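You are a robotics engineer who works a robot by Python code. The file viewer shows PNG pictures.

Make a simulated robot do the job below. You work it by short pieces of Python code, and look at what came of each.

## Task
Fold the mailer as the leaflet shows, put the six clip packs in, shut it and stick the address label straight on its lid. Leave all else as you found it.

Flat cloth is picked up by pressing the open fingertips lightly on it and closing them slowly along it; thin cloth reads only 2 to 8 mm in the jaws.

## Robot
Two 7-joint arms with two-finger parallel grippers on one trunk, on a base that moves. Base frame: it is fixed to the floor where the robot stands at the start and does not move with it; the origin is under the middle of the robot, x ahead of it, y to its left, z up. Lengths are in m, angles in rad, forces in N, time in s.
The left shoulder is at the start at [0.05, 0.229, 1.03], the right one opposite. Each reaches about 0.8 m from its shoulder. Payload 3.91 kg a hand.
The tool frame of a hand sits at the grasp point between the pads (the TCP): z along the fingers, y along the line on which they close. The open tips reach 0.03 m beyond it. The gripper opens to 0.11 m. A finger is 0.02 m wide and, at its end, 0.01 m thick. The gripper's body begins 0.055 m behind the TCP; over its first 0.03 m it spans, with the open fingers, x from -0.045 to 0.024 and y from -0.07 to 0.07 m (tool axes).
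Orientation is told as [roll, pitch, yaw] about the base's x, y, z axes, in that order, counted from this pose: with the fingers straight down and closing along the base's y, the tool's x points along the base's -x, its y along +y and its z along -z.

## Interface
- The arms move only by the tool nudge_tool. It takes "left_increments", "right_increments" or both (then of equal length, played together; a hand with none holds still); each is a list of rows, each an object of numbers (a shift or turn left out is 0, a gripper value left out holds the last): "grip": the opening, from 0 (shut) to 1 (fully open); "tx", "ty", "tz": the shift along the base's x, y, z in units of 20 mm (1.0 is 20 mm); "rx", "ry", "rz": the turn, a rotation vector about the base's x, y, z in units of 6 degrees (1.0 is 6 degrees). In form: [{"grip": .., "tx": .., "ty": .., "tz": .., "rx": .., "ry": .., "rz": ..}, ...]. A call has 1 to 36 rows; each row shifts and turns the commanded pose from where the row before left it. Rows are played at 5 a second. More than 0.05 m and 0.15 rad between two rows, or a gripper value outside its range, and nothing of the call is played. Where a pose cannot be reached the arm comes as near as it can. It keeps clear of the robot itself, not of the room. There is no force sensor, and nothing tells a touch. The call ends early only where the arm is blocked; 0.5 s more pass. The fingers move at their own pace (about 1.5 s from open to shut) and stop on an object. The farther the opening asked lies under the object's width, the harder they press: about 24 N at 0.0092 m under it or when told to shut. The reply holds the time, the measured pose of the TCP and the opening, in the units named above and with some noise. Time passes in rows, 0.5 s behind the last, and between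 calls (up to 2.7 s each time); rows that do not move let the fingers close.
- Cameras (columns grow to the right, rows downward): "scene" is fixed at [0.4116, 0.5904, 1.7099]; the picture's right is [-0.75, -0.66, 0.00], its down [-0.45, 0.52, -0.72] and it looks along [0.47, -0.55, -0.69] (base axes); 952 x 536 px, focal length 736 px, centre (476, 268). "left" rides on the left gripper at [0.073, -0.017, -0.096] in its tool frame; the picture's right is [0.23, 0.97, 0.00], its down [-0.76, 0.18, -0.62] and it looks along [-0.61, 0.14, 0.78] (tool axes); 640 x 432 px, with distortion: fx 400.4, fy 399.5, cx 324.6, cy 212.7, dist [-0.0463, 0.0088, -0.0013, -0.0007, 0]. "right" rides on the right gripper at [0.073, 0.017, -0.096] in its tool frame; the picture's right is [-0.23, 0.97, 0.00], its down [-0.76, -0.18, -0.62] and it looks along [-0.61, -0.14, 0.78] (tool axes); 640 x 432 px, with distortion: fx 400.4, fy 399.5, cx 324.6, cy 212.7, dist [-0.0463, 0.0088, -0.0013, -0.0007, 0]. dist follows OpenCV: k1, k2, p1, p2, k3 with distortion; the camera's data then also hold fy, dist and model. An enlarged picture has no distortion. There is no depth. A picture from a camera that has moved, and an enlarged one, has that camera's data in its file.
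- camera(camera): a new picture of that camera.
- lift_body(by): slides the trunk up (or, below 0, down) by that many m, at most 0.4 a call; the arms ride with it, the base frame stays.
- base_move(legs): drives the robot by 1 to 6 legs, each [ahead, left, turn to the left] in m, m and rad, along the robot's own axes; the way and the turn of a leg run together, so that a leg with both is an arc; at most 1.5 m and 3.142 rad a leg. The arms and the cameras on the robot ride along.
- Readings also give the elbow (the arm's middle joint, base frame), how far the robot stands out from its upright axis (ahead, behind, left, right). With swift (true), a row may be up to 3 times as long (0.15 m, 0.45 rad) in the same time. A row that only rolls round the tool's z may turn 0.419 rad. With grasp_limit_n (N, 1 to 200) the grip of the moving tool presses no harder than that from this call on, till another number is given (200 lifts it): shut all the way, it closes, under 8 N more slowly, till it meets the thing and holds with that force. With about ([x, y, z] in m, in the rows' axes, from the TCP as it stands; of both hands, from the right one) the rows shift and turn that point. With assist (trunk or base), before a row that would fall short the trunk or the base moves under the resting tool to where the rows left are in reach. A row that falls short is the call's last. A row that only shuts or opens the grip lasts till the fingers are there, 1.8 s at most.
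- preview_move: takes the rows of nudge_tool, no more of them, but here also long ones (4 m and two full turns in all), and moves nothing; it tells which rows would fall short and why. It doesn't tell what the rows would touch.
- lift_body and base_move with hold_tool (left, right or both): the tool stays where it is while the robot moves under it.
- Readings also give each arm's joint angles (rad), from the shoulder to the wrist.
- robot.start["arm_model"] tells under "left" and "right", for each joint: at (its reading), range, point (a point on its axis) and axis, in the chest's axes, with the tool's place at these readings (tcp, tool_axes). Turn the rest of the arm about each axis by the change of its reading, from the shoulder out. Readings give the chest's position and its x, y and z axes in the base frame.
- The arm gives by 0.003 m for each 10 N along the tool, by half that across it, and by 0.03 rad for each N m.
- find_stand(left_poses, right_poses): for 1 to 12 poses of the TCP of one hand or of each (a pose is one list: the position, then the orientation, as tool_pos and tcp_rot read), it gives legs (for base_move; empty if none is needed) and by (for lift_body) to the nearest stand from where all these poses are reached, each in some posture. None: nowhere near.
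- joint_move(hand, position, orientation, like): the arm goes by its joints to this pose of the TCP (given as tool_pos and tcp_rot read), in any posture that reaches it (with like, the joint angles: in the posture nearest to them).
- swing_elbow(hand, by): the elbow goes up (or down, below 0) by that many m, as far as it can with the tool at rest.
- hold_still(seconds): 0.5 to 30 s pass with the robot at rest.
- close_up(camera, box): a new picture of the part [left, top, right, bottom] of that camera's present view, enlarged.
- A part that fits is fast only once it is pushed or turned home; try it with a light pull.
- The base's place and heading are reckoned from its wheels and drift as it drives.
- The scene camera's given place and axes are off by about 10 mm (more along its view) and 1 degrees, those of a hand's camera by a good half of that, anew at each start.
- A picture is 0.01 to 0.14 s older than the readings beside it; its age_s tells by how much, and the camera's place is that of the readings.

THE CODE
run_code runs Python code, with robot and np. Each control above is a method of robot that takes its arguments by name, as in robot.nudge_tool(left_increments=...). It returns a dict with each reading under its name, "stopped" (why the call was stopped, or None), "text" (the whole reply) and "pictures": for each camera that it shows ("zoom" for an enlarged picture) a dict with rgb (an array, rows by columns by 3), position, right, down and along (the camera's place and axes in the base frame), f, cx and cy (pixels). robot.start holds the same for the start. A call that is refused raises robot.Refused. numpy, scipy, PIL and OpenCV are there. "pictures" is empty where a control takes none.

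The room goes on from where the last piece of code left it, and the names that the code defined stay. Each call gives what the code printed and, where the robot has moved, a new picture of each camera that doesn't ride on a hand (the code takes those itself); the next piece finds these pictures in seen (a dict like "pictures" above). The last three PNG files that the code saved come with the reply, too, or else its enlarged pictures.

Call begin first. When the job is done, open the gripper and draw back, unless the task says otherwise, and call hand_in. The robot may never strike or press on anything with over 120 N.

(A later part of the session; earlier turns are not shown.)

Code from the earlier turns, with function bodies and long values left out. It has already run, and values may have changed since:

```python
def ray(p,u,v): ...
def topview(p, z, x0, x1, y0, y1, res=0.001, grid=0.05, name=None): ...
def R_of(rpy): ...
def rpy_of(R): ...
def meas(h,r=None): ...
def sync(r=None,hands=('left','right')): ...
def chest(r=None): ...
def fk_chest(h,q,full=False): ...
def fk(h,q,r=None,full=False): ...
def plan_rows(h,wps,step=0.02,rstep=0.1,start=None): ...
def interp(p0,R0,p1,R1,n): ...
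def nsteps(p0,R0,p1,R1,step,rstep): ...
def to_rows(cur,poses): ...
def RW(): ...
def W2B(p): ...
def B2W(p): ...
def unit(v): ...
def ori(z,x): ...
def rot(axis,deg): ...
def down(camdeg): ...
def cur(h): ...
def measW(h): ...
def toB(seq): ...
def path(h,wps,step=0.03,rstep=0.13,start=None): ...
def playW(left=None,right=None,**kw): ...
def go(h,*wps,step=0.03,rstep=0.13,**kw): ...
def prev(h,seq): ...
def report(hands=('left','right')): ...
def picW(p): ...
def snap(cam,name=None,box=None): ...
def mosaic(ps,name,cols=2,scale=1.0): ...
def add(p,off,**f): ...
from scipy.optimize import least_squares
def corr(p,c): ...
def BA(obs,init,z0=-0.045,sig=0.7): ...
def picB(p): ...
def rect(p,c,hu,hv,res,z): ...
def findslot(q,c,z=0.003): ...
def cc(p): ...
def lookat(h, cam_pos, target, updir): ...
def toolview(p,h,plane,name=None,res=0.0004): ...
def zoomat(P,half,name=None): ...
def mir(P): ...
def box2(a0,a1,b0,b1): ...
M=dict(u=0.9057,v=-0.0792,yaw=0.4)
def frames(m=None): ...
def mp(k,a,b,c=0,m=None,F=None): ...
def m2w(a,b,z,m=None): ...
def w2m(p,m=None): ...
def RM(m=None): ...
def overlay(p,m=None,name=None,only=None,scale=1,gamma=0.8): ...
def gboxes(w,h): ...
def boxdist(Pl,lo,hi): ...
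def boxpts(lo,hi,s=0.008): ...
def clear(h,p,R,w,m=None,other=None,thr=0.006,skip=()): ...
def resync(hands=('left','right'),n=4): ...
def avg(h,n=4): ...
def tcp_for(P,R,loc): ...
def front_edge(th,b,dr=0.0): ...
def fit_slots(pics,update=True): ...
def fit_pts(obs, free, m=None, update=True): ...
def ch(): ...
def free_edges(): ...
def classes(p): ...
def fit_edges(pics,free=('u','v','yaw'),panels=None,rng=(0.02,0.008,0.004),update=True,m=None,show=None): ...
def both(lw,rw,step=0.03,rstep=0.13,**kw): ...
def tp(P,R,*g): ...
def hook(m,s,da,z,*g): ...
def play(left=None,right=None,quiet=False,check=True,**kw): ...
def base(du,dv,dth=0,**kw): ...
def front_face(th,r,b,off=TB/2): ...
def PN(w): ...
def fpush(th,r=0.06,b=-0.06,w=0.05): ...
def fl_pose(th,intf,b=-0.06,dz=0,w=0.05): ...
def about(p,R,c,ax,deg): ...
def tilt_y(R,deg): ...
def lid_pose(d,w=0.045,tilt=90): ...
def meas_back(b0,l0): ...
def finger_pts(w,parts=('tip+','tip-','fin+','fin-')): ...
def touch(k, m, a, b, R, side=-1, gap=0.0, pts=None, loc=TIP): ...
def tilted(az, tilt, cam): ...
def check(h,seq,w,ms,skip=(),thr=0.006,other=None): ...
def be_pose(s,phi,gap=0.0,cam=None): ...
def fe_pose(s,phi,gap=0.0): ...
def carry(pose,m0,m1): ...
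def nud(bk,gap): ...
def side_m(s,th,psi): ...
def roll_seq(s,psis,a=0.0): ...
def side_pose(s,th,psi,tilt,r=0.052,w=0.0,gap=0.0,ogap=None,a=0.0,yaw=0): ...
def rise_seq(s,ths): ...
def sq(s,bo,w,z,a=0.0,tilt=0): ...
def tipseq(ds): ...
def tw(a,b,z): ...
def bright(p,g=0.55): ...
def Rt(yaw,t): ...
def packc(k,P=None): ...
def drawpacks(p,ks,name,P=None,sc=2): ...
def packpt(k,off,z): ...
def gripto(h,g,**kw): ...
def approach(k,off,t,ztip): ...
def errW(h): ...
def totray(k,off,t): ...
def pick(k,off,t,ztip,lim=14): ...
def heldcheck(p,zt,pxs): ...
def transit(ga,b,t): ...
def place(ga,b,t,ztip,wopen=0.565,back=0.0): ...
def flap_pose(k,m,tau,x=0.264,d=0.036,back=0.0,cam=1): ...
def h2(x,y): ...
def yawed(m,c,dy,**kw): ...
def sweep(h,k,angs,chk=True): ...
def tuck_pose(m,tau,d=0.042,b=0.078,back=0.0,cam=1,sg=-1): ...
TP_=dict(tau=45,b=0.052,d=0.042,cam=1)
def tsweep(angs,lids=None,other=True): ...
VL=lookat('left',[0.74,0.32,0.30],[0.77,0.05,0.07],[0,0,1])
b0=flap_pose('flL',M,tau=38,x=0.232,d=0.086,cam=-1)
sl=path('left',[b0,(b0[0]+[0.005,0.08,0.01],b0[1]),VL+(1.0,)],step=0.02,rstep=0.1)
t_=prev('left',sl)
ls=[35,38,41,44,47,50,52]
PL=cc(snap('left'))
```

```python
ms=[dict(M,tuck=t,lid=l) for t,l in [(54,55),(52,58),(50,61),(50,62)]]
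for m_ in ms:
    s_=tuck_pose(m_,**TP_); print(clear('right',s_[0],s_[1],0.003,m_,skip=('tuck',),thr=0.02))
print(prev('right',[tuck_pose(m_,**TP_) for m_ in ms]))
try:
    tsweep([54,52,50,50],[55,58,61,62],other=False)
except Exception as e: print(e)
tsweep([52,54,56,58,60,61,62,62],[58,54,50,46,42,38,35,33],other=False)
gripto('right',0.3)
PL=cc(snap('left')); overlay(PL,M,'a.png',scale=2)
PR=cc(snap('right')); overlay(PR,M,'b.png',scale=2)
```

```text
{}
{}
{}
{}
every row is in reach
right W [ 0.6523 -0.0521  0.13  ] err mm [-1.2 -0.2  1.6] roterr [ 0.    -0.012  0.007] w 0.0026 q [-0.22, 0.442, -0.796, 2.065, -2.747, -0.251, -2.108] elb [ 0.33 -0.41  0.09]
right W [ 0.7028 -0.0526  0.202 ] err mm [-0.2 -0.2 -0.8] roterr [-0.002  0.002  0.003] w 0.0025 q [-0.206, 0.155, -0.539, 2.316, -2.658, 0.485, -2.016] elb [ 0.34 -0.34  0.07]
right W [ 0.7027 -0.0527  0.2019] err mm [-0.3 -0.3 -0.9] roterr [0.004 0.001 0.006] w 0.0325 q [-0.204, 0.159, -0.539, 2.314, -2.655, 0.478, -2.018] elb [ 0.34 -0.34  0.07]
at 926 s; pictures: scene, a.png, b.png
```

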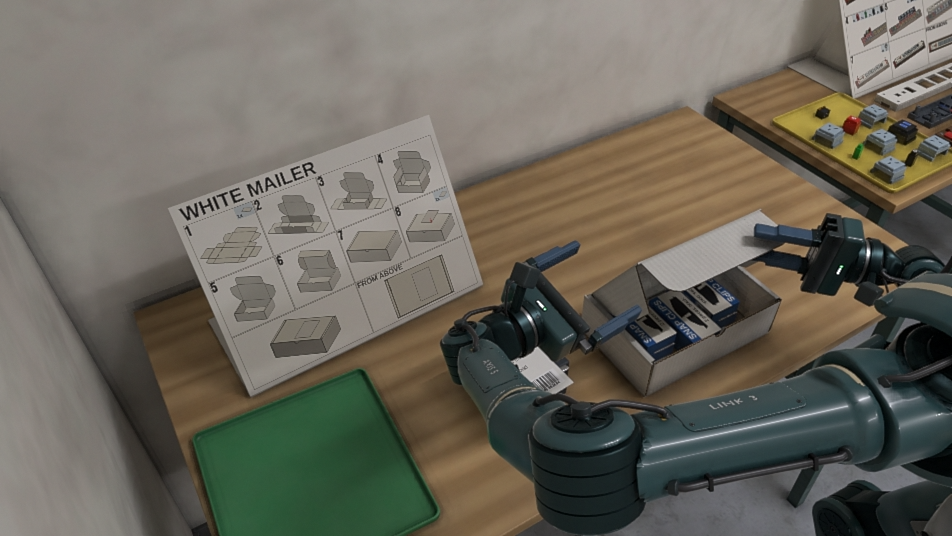

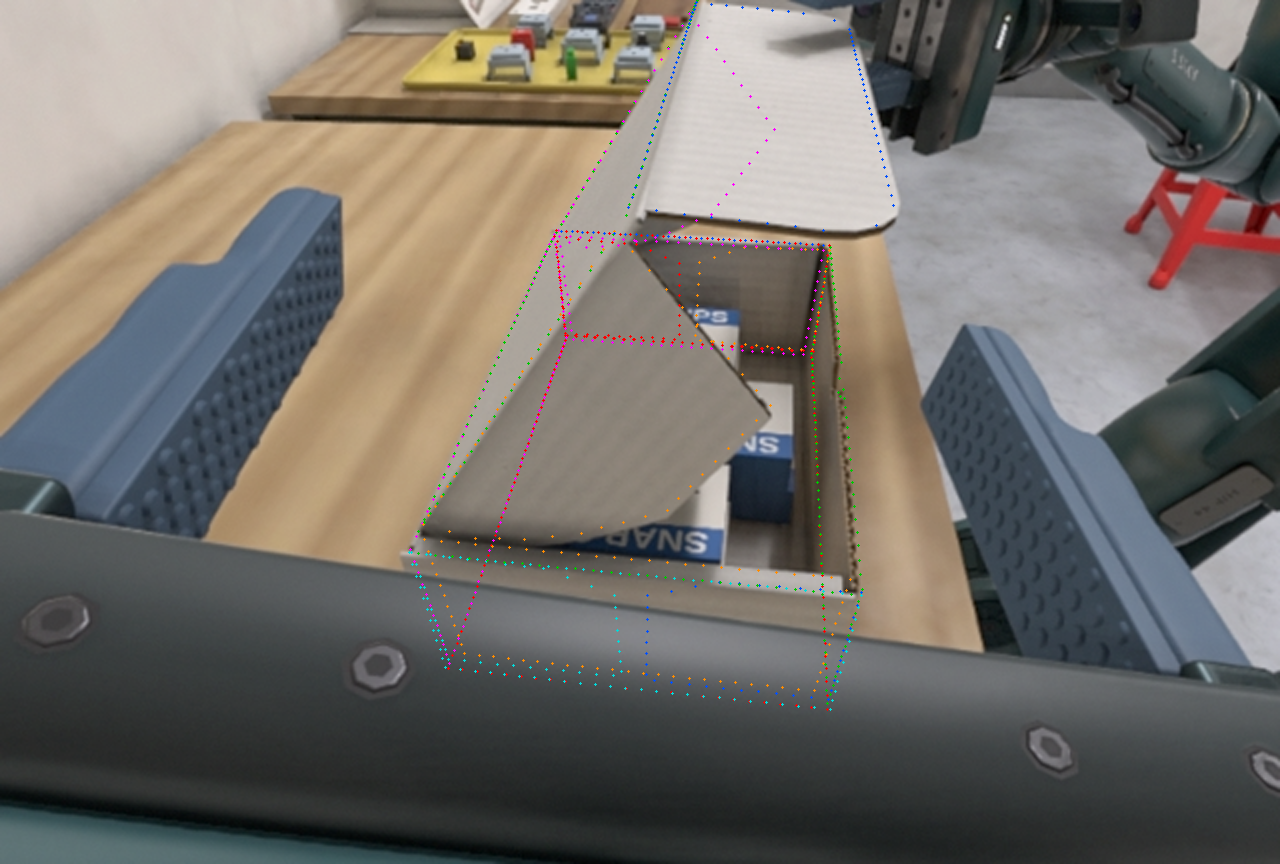

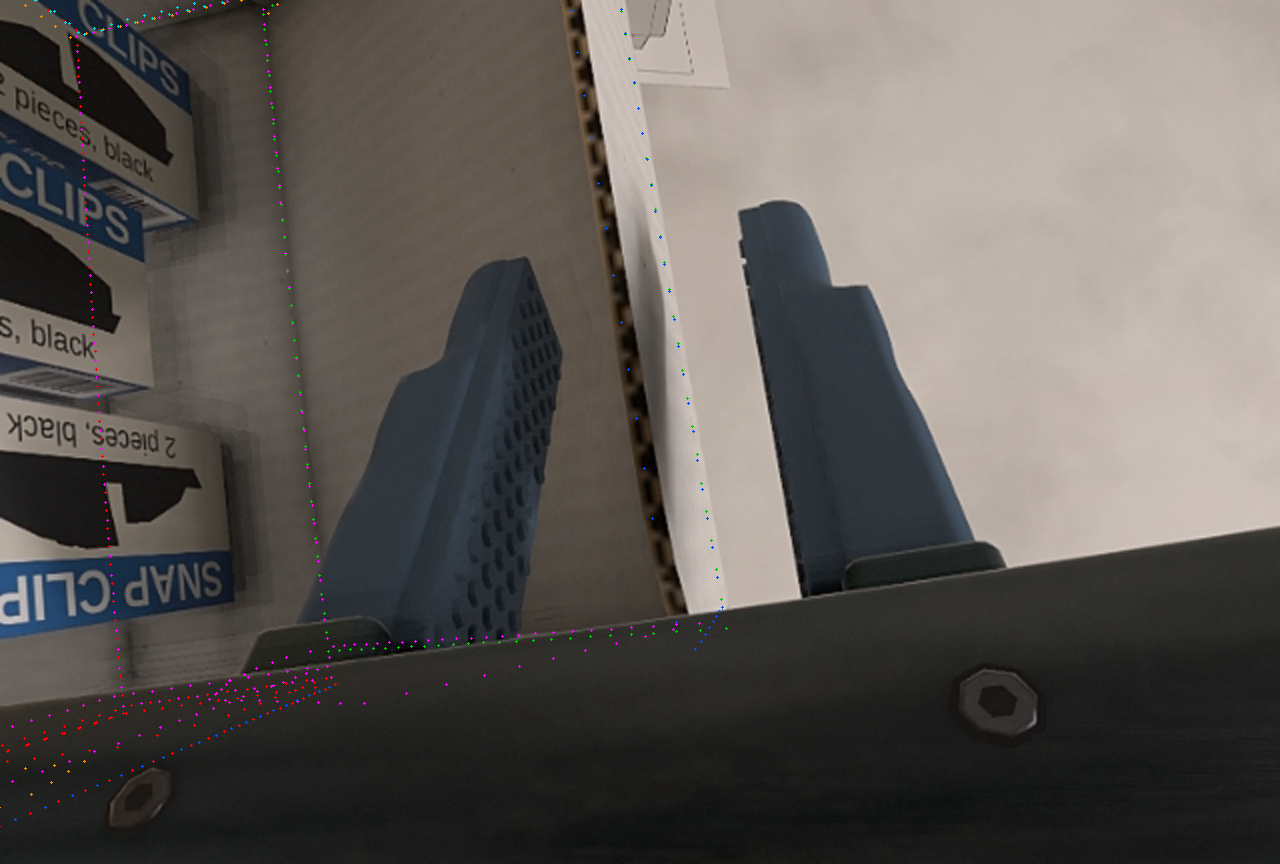

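```python
obs=[(PL,'outL',-0.0805,0.2008,-0.0015,*h2(856,597)),(PL,'outL',0.0805,0.2008,-0.0015,*h2(402,553)),(PL,'outR',-0.0805,-0.2008,-0.0015,*h2(827,244)),
(PL,'lid',0.3085,0.1145,-0.0015,*h2(638,215)),(PL,'lid',0.3085,-0.1145,-0.0015,*h2(697,0)),(PL,'flL',0.28,0.18,0,*h2(769,414)),(PL,'tuck',0.379,0.09,0,*h2(899,205)),(PL,'flL',0.157,0.113,0,*h2(424,533))]
m=fit_pts(obs,('u','v','yaw','back','lid','tuck'),update=False)
w1=tuck_pose(M,tau=72,b=0.135,d=0.044,cam=1)
sr=path('right',[tuck_pose(M,tau=55,b=0.09,d=0.046,cam=1),w1,(w1[0]+[0,-0.03,0.0],w1[1])],step=0.02,rstep=0.1)
check('right',sr,0.033,[M]*len(sr),thr=0.008); print(prev('right',sr))
s2=path('right',[([0.70,-0.22,0.27],rot([0,1,0],-30)@down(90)),([0.72,-0.1,0.30],rot([0,1,0],-18)@down(90))],start=sr[-1][:2])
print(prev('right',sr+s2))
```

```text
{'u': 0.7694, 'v': 0.0208, 'yaw': -0.5244, 'back': 90.3505, 'lid': 32.3639, 'tuck': 60.1636} res mm [ 0.5  0.8  0.2  1.4 -0.9 -0.1 -2.3  0.7  0.4  0.5  1.6 -0.7  0.8  0.2 -0.4 -2.9]
every row is in reach
right hand would fall short: row 14, 15, 16, 17, 18, 19, 20, 21 (row 14: joint 4 at its end (1 is at the shoulder); short by 0.006 m and 0.122 rad; another posture of the arm reaches the last pose; with assist the robot looks for a place from which the rows are in reach)
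at 926 s; pictures: scene
```

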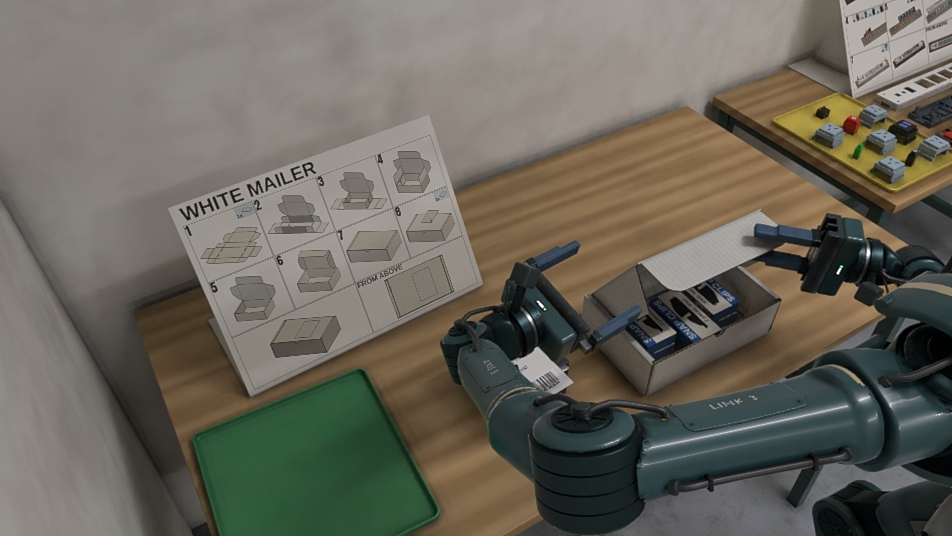

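```python
playW(right=sr)
M.update(m)
p0,R0=cur('right')
for wp in [[(p0+[0.05,-0.03,0.0],R0),([0.80,-0.22,0.24],rot([0,1,0],-10)@down(90))],[(p0+[0.05,-0.03,0.0],R0),([0.80,-0.20,0.22],rot([1,0,0],40)@down(90)),([0.80,-0.22,0.24],down(90))]]:
    s2=path('right',wp); print(prev('right',s2))
```

```text
right W [ 0.7128 -0.1724  0.2032] err mm [ 0.9  0.3 -0.3] roterr [0.006 0.002 0.006] w 0.0325 q [-0.017, 0.747, -0.265, 2.142, -1.082, 0.7, -2.868] elb [ 0.4  -0.5   0.15]
every row is in reach
every row is in reach
at 928 s; pictures: scene
```

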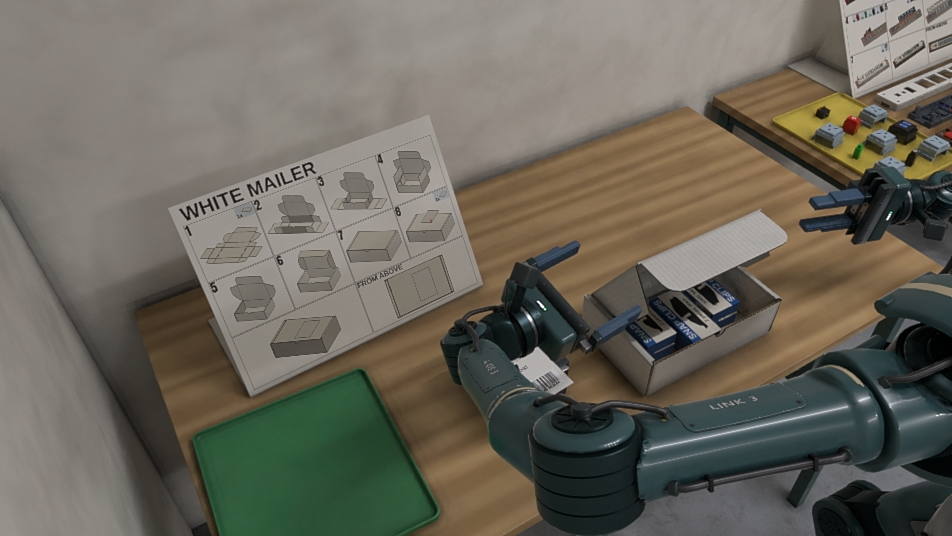

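```python
VR=lookat('right',[0.75,-0.29,0.31],[0.77,-0.01,0.08],[0,0,1])
s2=path('right',[(p0+[0.04,-0.03,0.0],R0,0.6),VR+(1.0,)],step=0.025,rstep=0.12)
check('right',s2,0.11,[M]*len(s2),thr=0.02); t_=prev('right',s2); print(t_)
if 'every' in t_:
    playW(right=s2)
    PL=cc(snap('left')); overlay(PL,M,'a.png',scale=2)
    PR=cc(snap('right')); overlay(PR,M,'b.png',scale=2)
```

```text
every row is in reach
right W [ 0.7561 -0.1954  0.2335] err mm [-0.6  0.  -0.1] roterr [ 0.005  0.007 -0.005] w 0.11 q [0.412, 0.885, -0.532, 1.857, -0.726, 0.939, -1.599] elb [ 0.48 -0.53  0.2 ]
at 931 s; pictures: scene, a.png, b.png
```

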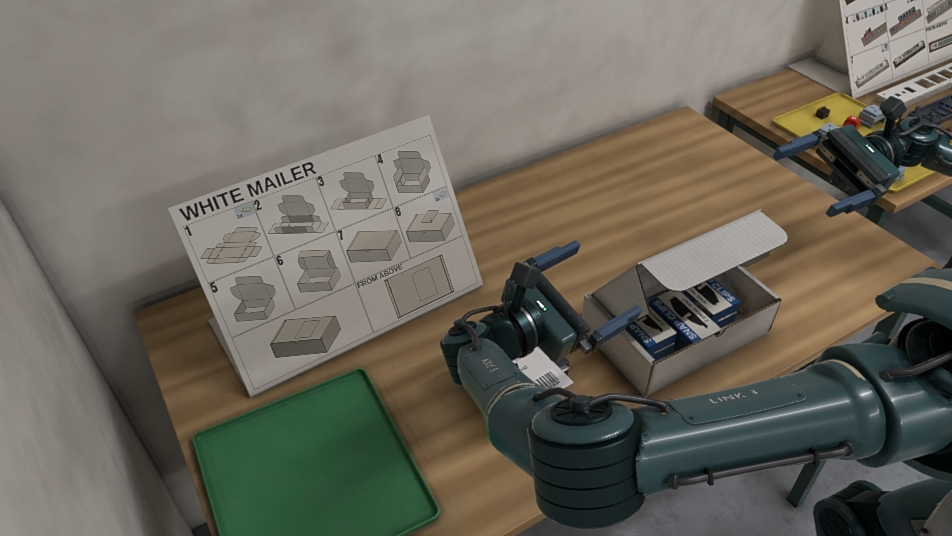

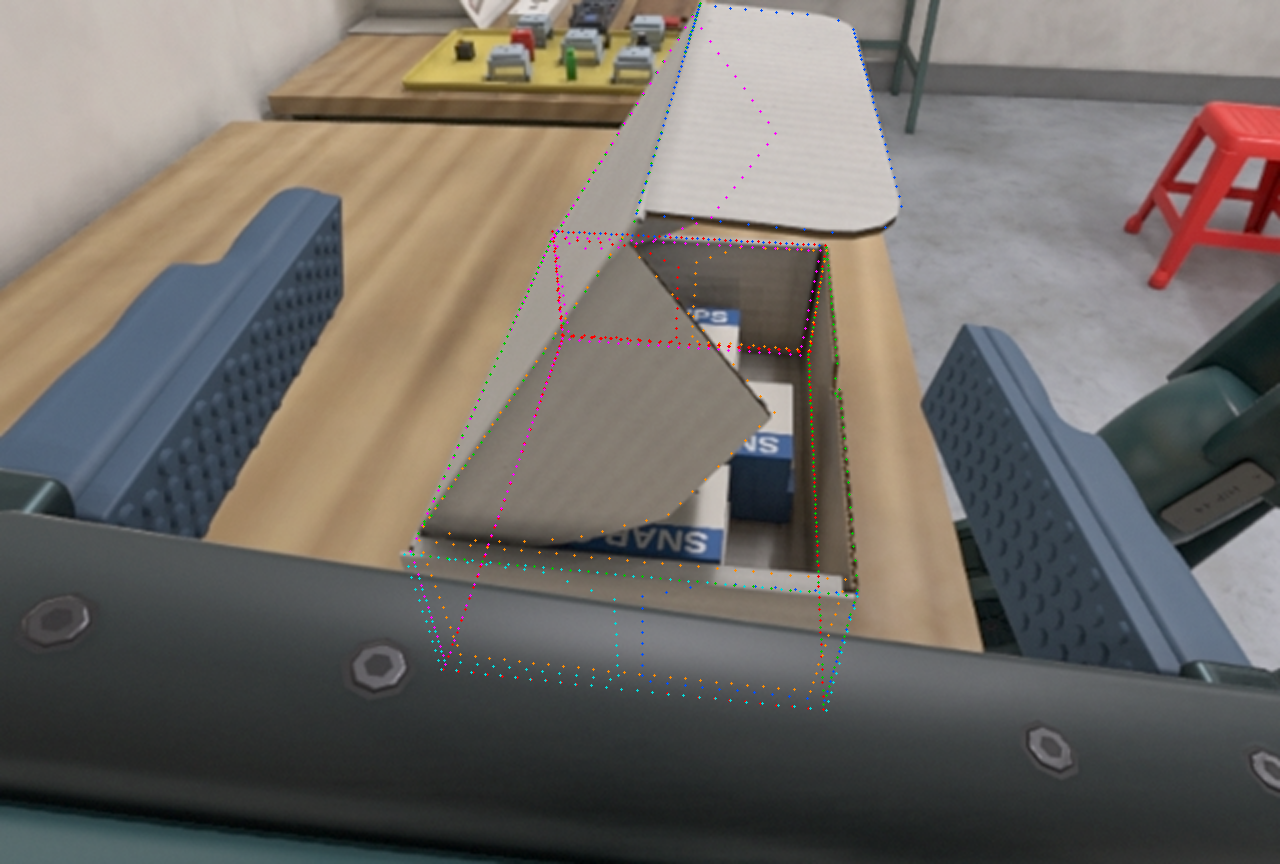

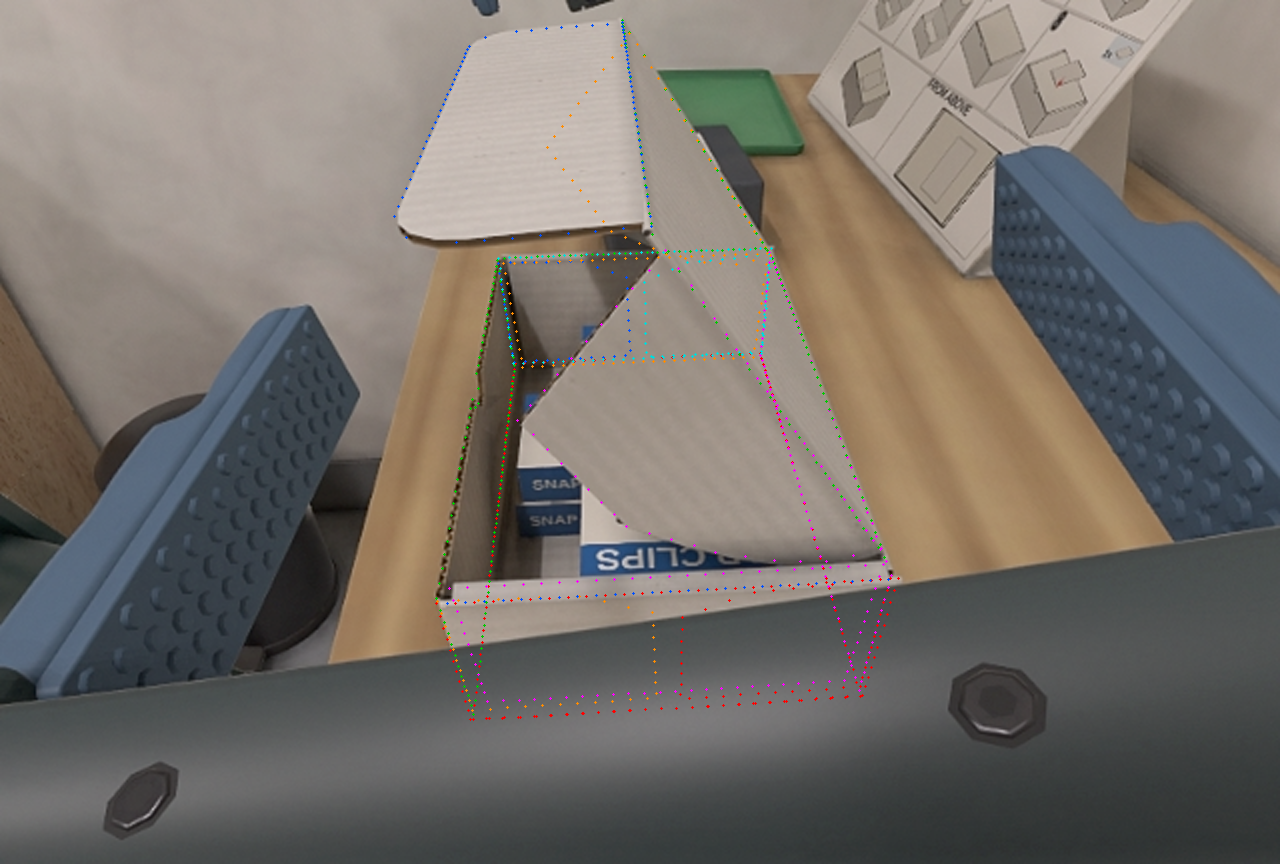

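```python
def backstop(m,gap=0.001,z=0.028,b=-0.012,t=12):
    R=RM()@rot([0,1,0],t)@down(0)
    return (tcp_for(m2w(0.0795+0.0015+gap,b,z),R,[-0.0105,0,0.03]),R)
bs=backstop(M); print(bs[0],bs[1][:,2])
up_=backstop(M,gap=0.035,z=0.13)
p0,R0=cur('left')
sl=path('left',[(p0+[0.06,0.02,0.02],R0,0.7),([0.88,0.20,0.22],RM()@rot([1,0,0],-25)@down(-20)),(up_[0]+[0,0.06,0.03],up_[1]),up_,backstop(M,gap=0.012,z=0.04),backstop(M,gap=0.006),bs],step=0.025,rstep=0.12)
check('left',sl,0.077,[M]*len(sl),thr=0.012,other=cur('right')+(0.11,)); print(len(sl),prev('left',sl))
WS=0.051
def straddle(m,beta=15,d=0.046,b=-0.02,gap=0.0,w=WS):
    F=frames(m); Rl,tl=F['lid']; es,en=Rl[:,0],Rl[:,2]; cb,sb=np.cos(np.radians(beta)),np.sin(np.radians(beta))
    z=-cb*es+sb*en; R=ori(z,Rl[:,1]); sy=np.sign(R[:,1]@en)
    Rk,tk=F['tuck']; P=Rk@[0.3085+d,b,-0.0015]+tk
    p=tcp_for(P,R,[0,sy*w/2,0.03])
    o=((p+R@[0,sy*(w/2+0.01),0.03]-tk)@Rk)[2]+0.0015
    return (p-Rk[:,2]*(max(o,0)+gap),R)
PH=[(60,33.0),(65,33.6),(70,35),(75,37),(80,39.5),(85,42),(90,45),(95,48),(100,51),(104,54),(107,57),(107,59),(107,61),(107,63),(107,65),(107,67),(107,69)]
dl=M['lid']-33.0+ (M['back']-90)*0
ms=[dict(M,tuck=f,lid=l-(M['back']-90)) for f,l in PH]
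seq=[straddle(m_) for m_ in ms]
for s_,m_ in zip(seq,ms):
    print(m_['tuck'],round(m_['lid'],1),np.round(w2m(mp('tuck',0.379,0,m=m_)),4),clear('right',s_[0],s_[1],WS,m_,thr=0.008,other=bs+(0.077,)))
pre=straddle(M,gap=0.05)
p0,R0=cur('right')
sr=path('right',[(p0+[-0.01,-0.02,0.04],R0,WS/0.11),([0.72,-0.15,0.29],rot([1,0,0],30)@pre[1]),pre,straddle(M,gap=0.004)],step=0.025,rstep=0.12)
check('right',sr,WS,[M]*len(sr),thr=0.008,other=bs+(0.077,)); print(len(sr),prev('right',sr+seq))
```

```text
[0.8678 0.0079 0.0552] [-0.2079  0.0019 -0.9781]
[0.873 0.008 0.055] {'tip+/back': 6.3, 'tip-/back': 6.3}
[0.868 0.008 0.055] {'tip+/back': 1.4, 'tip-/back': 1.4, 'fin+/back': 7.6, 'fin-/back': 7.6, 'fin+/lid': 11.3, 'fin-/lid': 11.3}
33 every row is in reach
60 32.6 [-0.0757 -0.      0.2018] {'tip-/tuck': 0.0}
65 33.2 [-0.0763  0.      0.1941] {'tip-/tuck': 0.0}
70 34.6 [-0.0778 -0.      0.1843] {'tip+/lid': 6.8, 'tip+/tuck': 6.8, 'tip-/tuck': 0.0}
75 36.6 [-0.0795  0.      0.1729] {'tip+/lid': 3.7, 'tip+/tuck': 3.7, 'tip-/tuck': -0.0}
80 39.1 [-0.0808  0.      0.1604] {'tip+/lid': 2.8, 'tip+/tuck': 3.5, 'tip-/tuck': 0.2}
85 41.6 [-0.0808  0.      0.1483] {'tip+/lid': 2.2, 'tip+/tuck': 3.9, 'tip-/tuck': 0.3}
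90 44.6 [-0.0803 -0.      0.1353] {'tip+/lid': 1.9, 'tip+/tuck': 4.7, 'tip-/tuck': 0.5}
95 47.6 [-0.0784 -0.      0.123 ] {'tip+/lid': 1.9, 'tip+/tuck': 5.8, 'tip-/tuck': 0.6}
100 50.6 [-0.0754 -0.      0.1115] {'tip+/lid': 2.3, 'tip+/tuck': 7.2, 'tip-/tuck': 0.7}
104 53.6 [-0.0726 -0.      0.1013] {'tip+/lid': 2.8, 'tip-/tuck': 0.8}
107 56.6 [-0.0702  0.      0.0922] {'tip+/lid': 3.6, 'tip-/tuck': 0.8}
107 58.6 [-0.0707  0.      0.087 ] {'tip+/lid': 3.6, 'tip-/tuck': 0.8}
107 60.6 [-0.071  -0.      0.0818] {'tip+/lid': 3.6, 'tip-/tuck': 0.8}
107 62.6 [-0.0711 -0.      0.0765] {'tip+/lid': 3.6, 'tip-/tuck': 0.8}
107 64.6 [-0.0711 -0.      0.0713] {'tip+/lid': 3.6, 'tip-/tuck': 0.8}
107 66.6 [-0.0708 -0.      0.0661] {'tip-/front': 6.3, 'tip+/lid': 3.6, 'tip-/tuck': 0.8}
107 68.6 [-0.0704 -0.      0.0608] {'tip-/front': 1.8, 'tip+/lid': 3.6, 'tip-/tuck': 0.8}
[0.733 0.001 0.248] {'tip-/tuck': 4.0}
20 every row is in reach
at 931 s; pictures: scene
```

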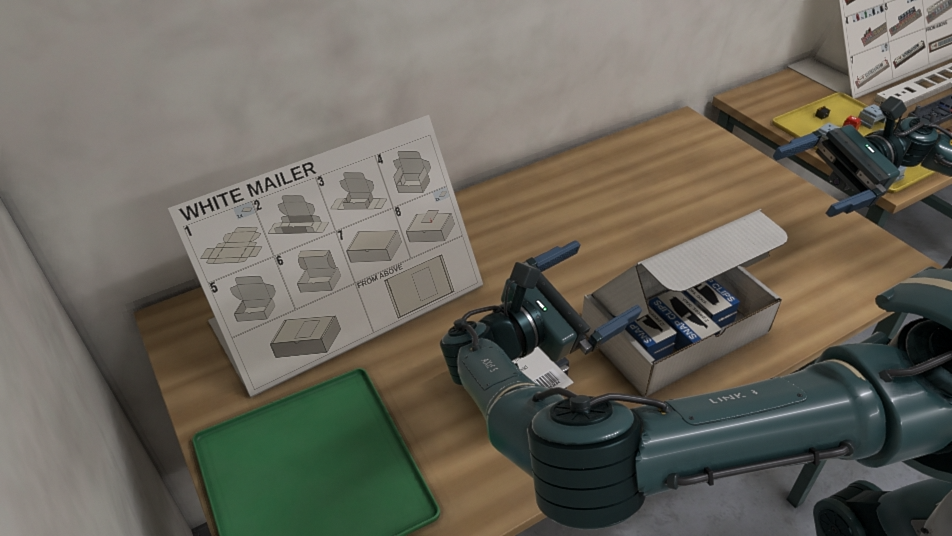

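```python
playW(left=sl)
PL=cc(snap('left')); overlay(PL,M,'a.png',scale=2)
t_=prev('right',sr+seq); print(t_)
if 'every' in t_:
    playW(right=sr)
PR=cc(snap('right')); overlay(PR,M,'b.png',scale=2)
```

```text
left W [0.8681 0.0095 0.0564] err mm [0.3 1.6 1.2] roterr [-0.002  0.002  0.003] w 0.0779 q [1.576, 0.084, -2.194, 0.901, -1.004, 1.262, 0.648] elb [0.69 0.17 0.37]
every row is in reach
right W [0.7326 0.0005 0.2475] err mm [-0.8 -0.6 -0.5] roterr [ 0.004 -0.006 -0.004] w 0.0513 q [1.665, 0.075, -1.508, 1.761, -1.778, 1.658, 0.117] elb [ 0.69 -0.3   0.41]
at 943 s; pictures: scene, a.png, b.png
```

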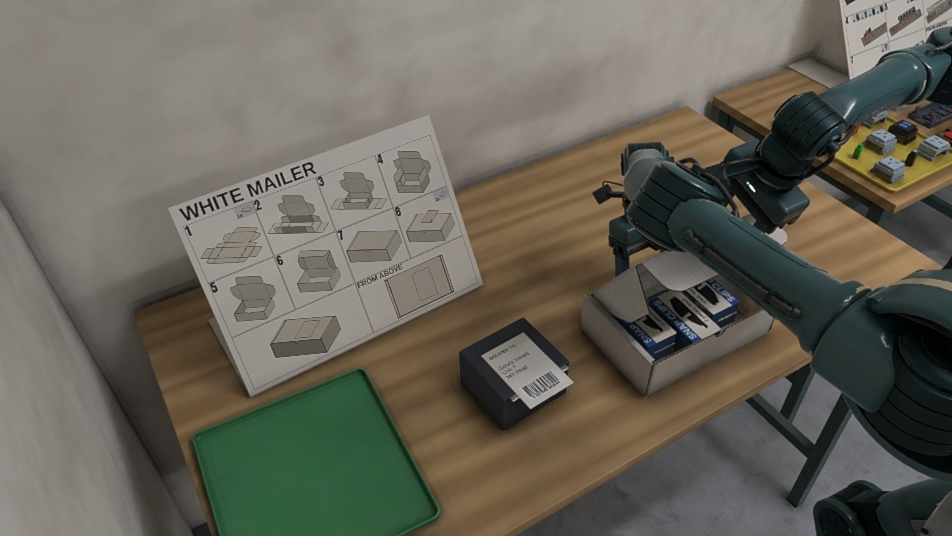

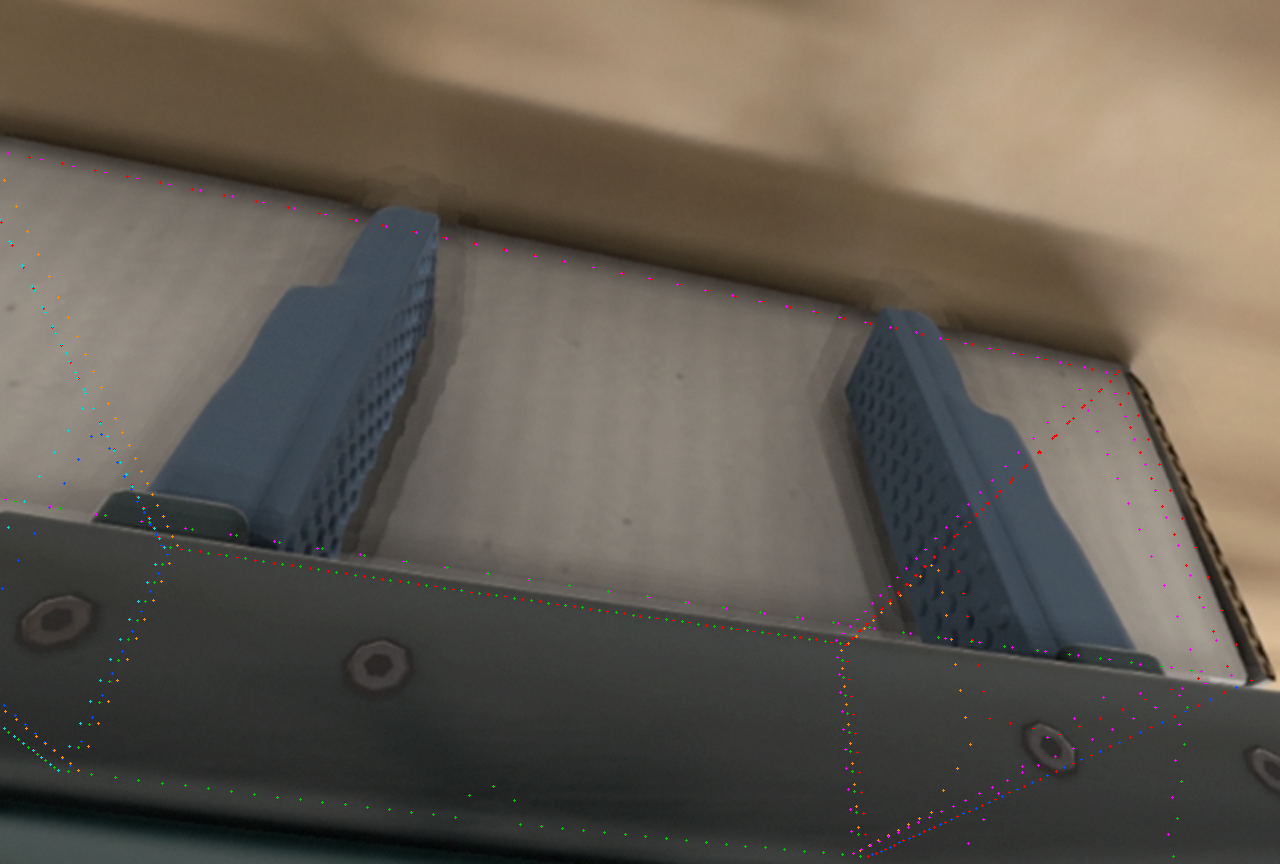

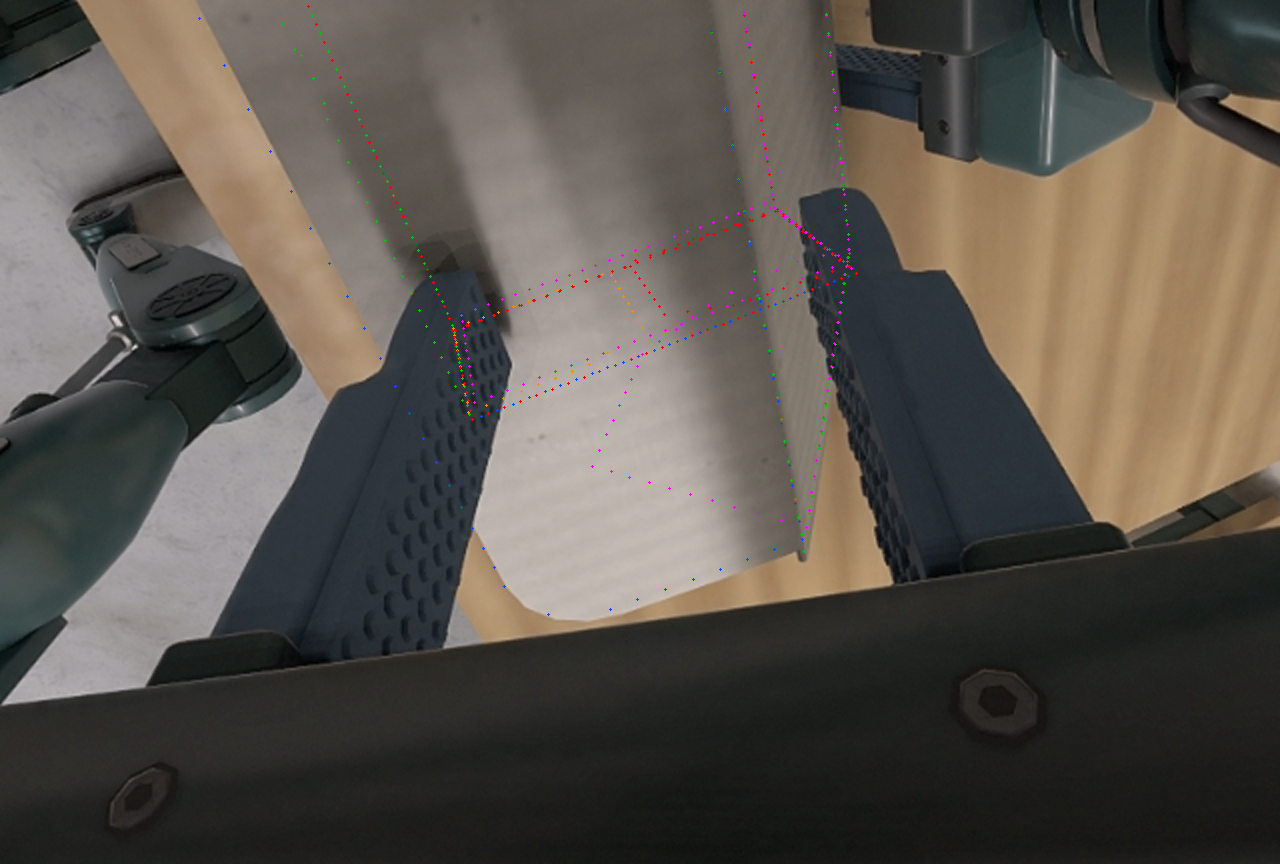

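```python
def dense(ms_,fn,n=2):
    out=[]
    for a,b in zip(ms_[:-1],ms_[1:]):
        for i in range(1,n+1):
            t=i/n; out.append(fn(dict(a,tuck=a['tuck']*(1-t)+b['tuck']*t,lid=a['lid']*(1-t)+b['lid']*t)))
    return out
playW(right=[seq[0]]+dense(ms[0:7],straddle))
M.update(ms[6])
PR=cc(snap('right')); overlay(PR,M,'b.png',scale=2)
s=snap('scene','c.png',[560,190,820,410])
```

```text
right W [0.7107 0.0011 0.1923] err mm [-1.5 -0.3 -0.1] roterr [ 0.011  0.    -0.004] w 0.0516 q [1.618, 0.04, -1.681, 1.937, -2.061, 1.625, 0.358] elb [ 0.69 -0.29  0.39]
at 946 s; pictures: scene, b.png, c.png
```

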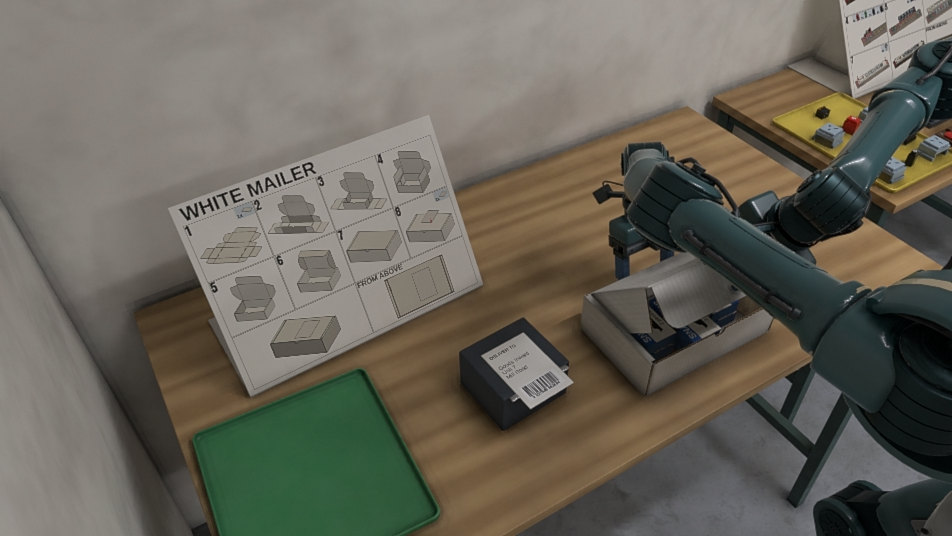

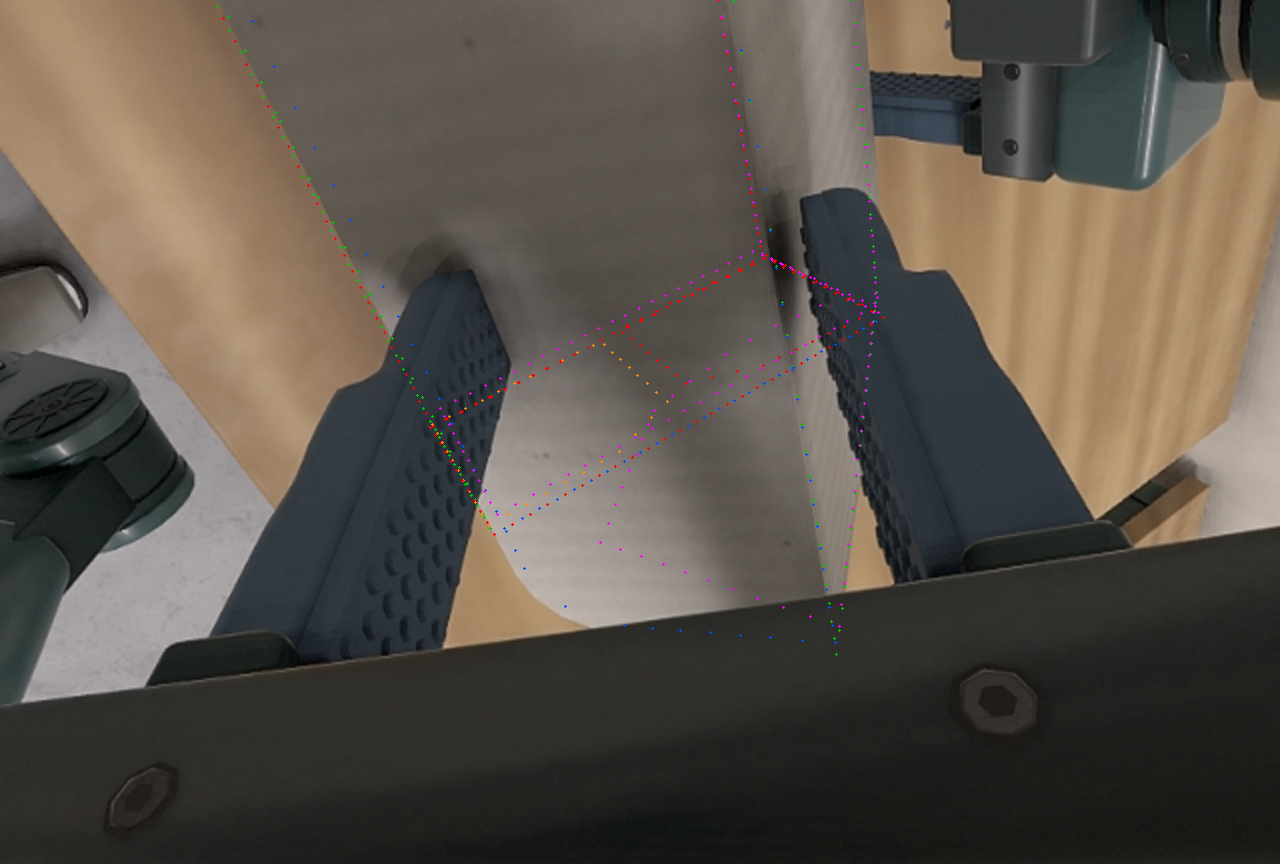

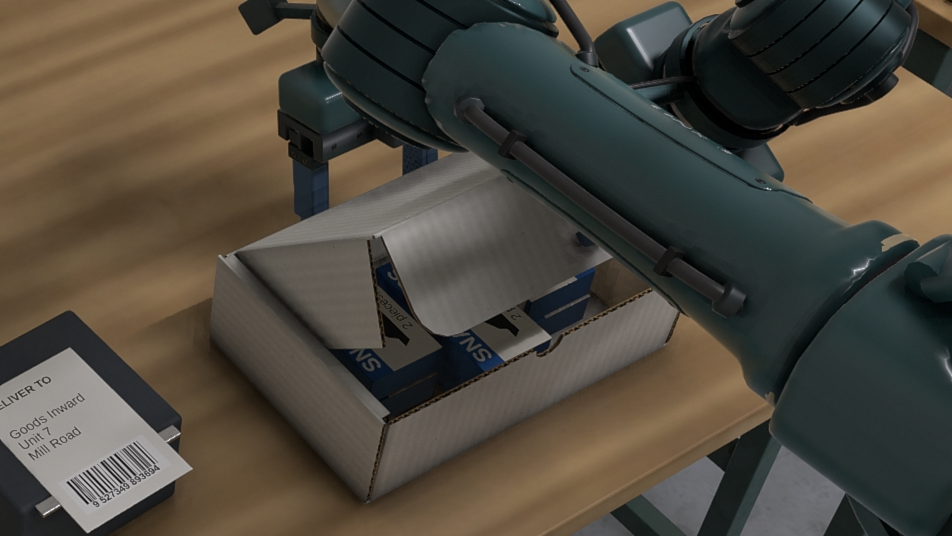

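```python
playW(right=dense(ms[6:12],straddle))
M.update(ms[11])
PR=cc(snap('right')); overlay(PR,M,'b.png',scale=2)
s=snap('scene','c.png',[600,270,760,400])
```

```text
right W [0.6998 0.0014 0.1514] err mm [-0.7 -0.   1. ] roterr [0.003 0.005 0.002] w 0.0516 q [1.576, -0.059, -1.885, 2.002, -2.353, 1.695, 0.578] elb [ 0.69 -0.26  0.37]
at 948 s; pictures: scene, b.png, c.png
```

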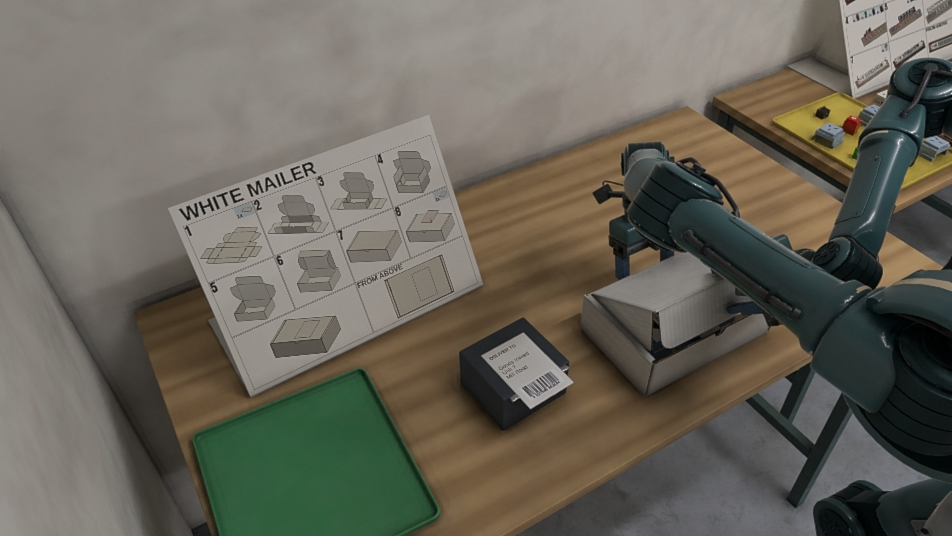

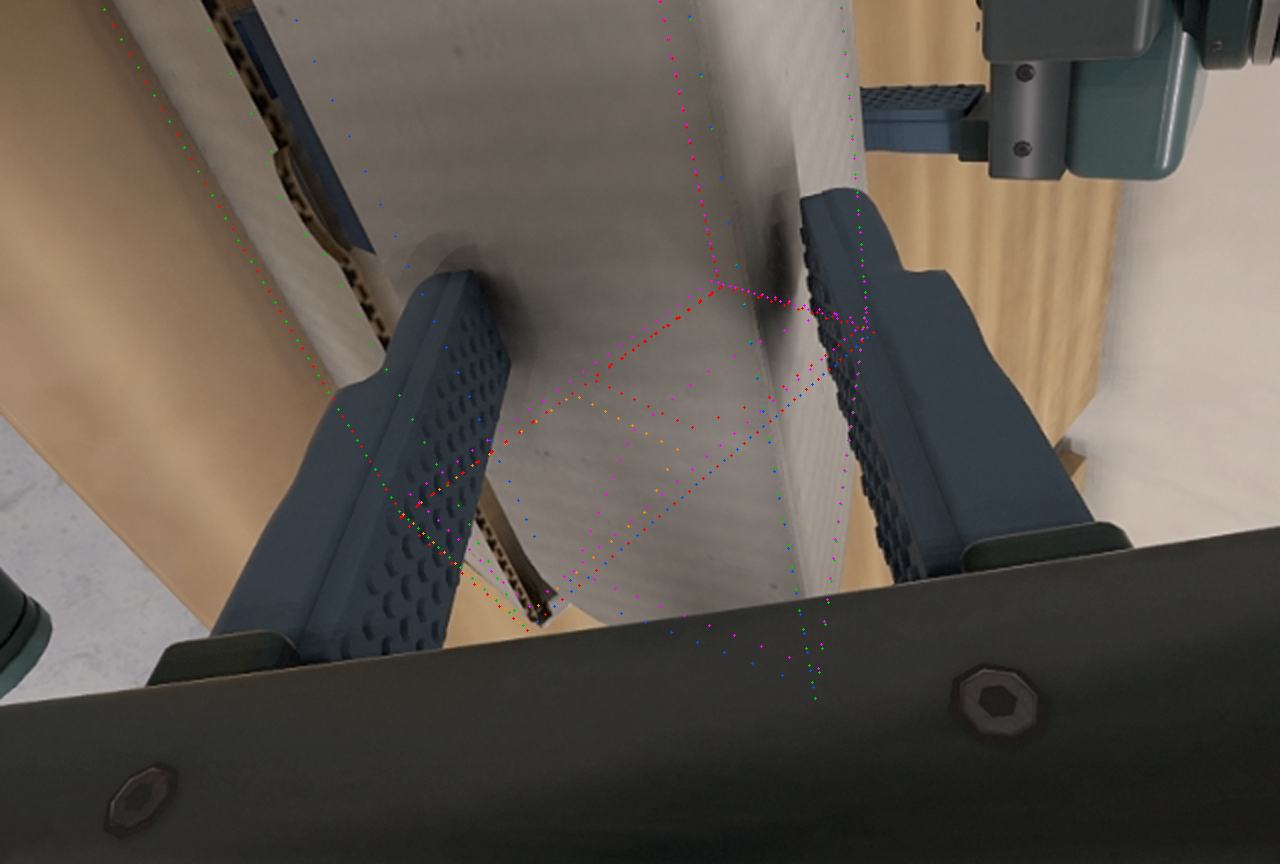

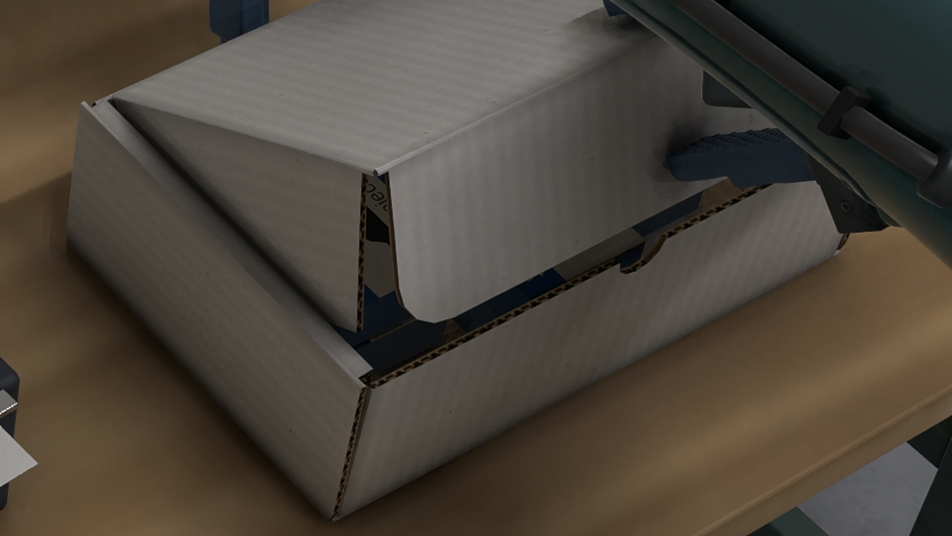

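```python
def fit_lines(obs,free,m):
    # obs: (pic,panel,(a0,b0,c0),(a1,b1,c1),px,py)
    m=dict(m)
    def res(x):
        mm=dict(m); mm.update(zip(free,x)); F=frames(mm); out=[]
        for p,k,A,B,px,py in obs:
            P0=mp(k,*A,F=F); P1=mp(k,*B,F=F); o,d=ray(p,px,py); n=unit(np.cross(P1-P0,d)); out.append((P0-o)@n*1000)
        return np.r_[out,[(xx-m[k])*(100 if k in 'uv' else 0.1) for k,xx in zip(free,x)]]
    s=least_squares(res,[m[k] for k in free],x_scale=[0.001 if k in('u','v','z') else 1 for k in free])
    print(dict(zip(free,np.round(s.x,4).tolist())),'res',np.round(res(s.x)[:len(obs)],1)); m.update(zip(free,s.x)); return m
TE=('tuck',(0.379,-0.09,-0.0015),(0.379,0.09,-0.0015)); FW=('front',(-0.1547,-0.12,0),(-0.1547,0.12,0)); CR=('lid',(0.3085,-0.11,-0.0005),(0.3085,0.11,-0.0005))
obs=[(PR,*TE,*h2(254,5)),(PR,*TE,*h2(375,250)),(PR,*TE,*h2(520,530)),(PR,*FW,*h2(211,3)),(PR,*FW,*h2(378,330)),(PR,*FW,*h2(536,612)),(PR,*CR,*h2(703,3)),(PR,*CR,*h2(806,590))]
m=fit_lines(obs,('u','lid','tuck'),M)
print(np.round(w2m(mp('tuck',0.379,0,-0.0015,m=m),m),4), np.round(w2m(mp('front',-0.1547,0,0.0015,m=m),m),4))
z=cc(s); overlay(z,m,'c.png'); overlay(PR,m,'b.png',scale=2)
PL=cc(snap('left')); overlay(PL,m,'a.png',scale=2)
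```

```text
{'u': 0.7725, 'lid': 59.0113, 'tuck': 101.8295} res [-0.9 -0.4  1.3 -0.8 -0.8  1.7 -0.1  0.1]
[-0.0783  0.      0.0883] [-0.0793 -0.      0.0767]
at 948 s; pictures: c.png, b.png, a.png
```

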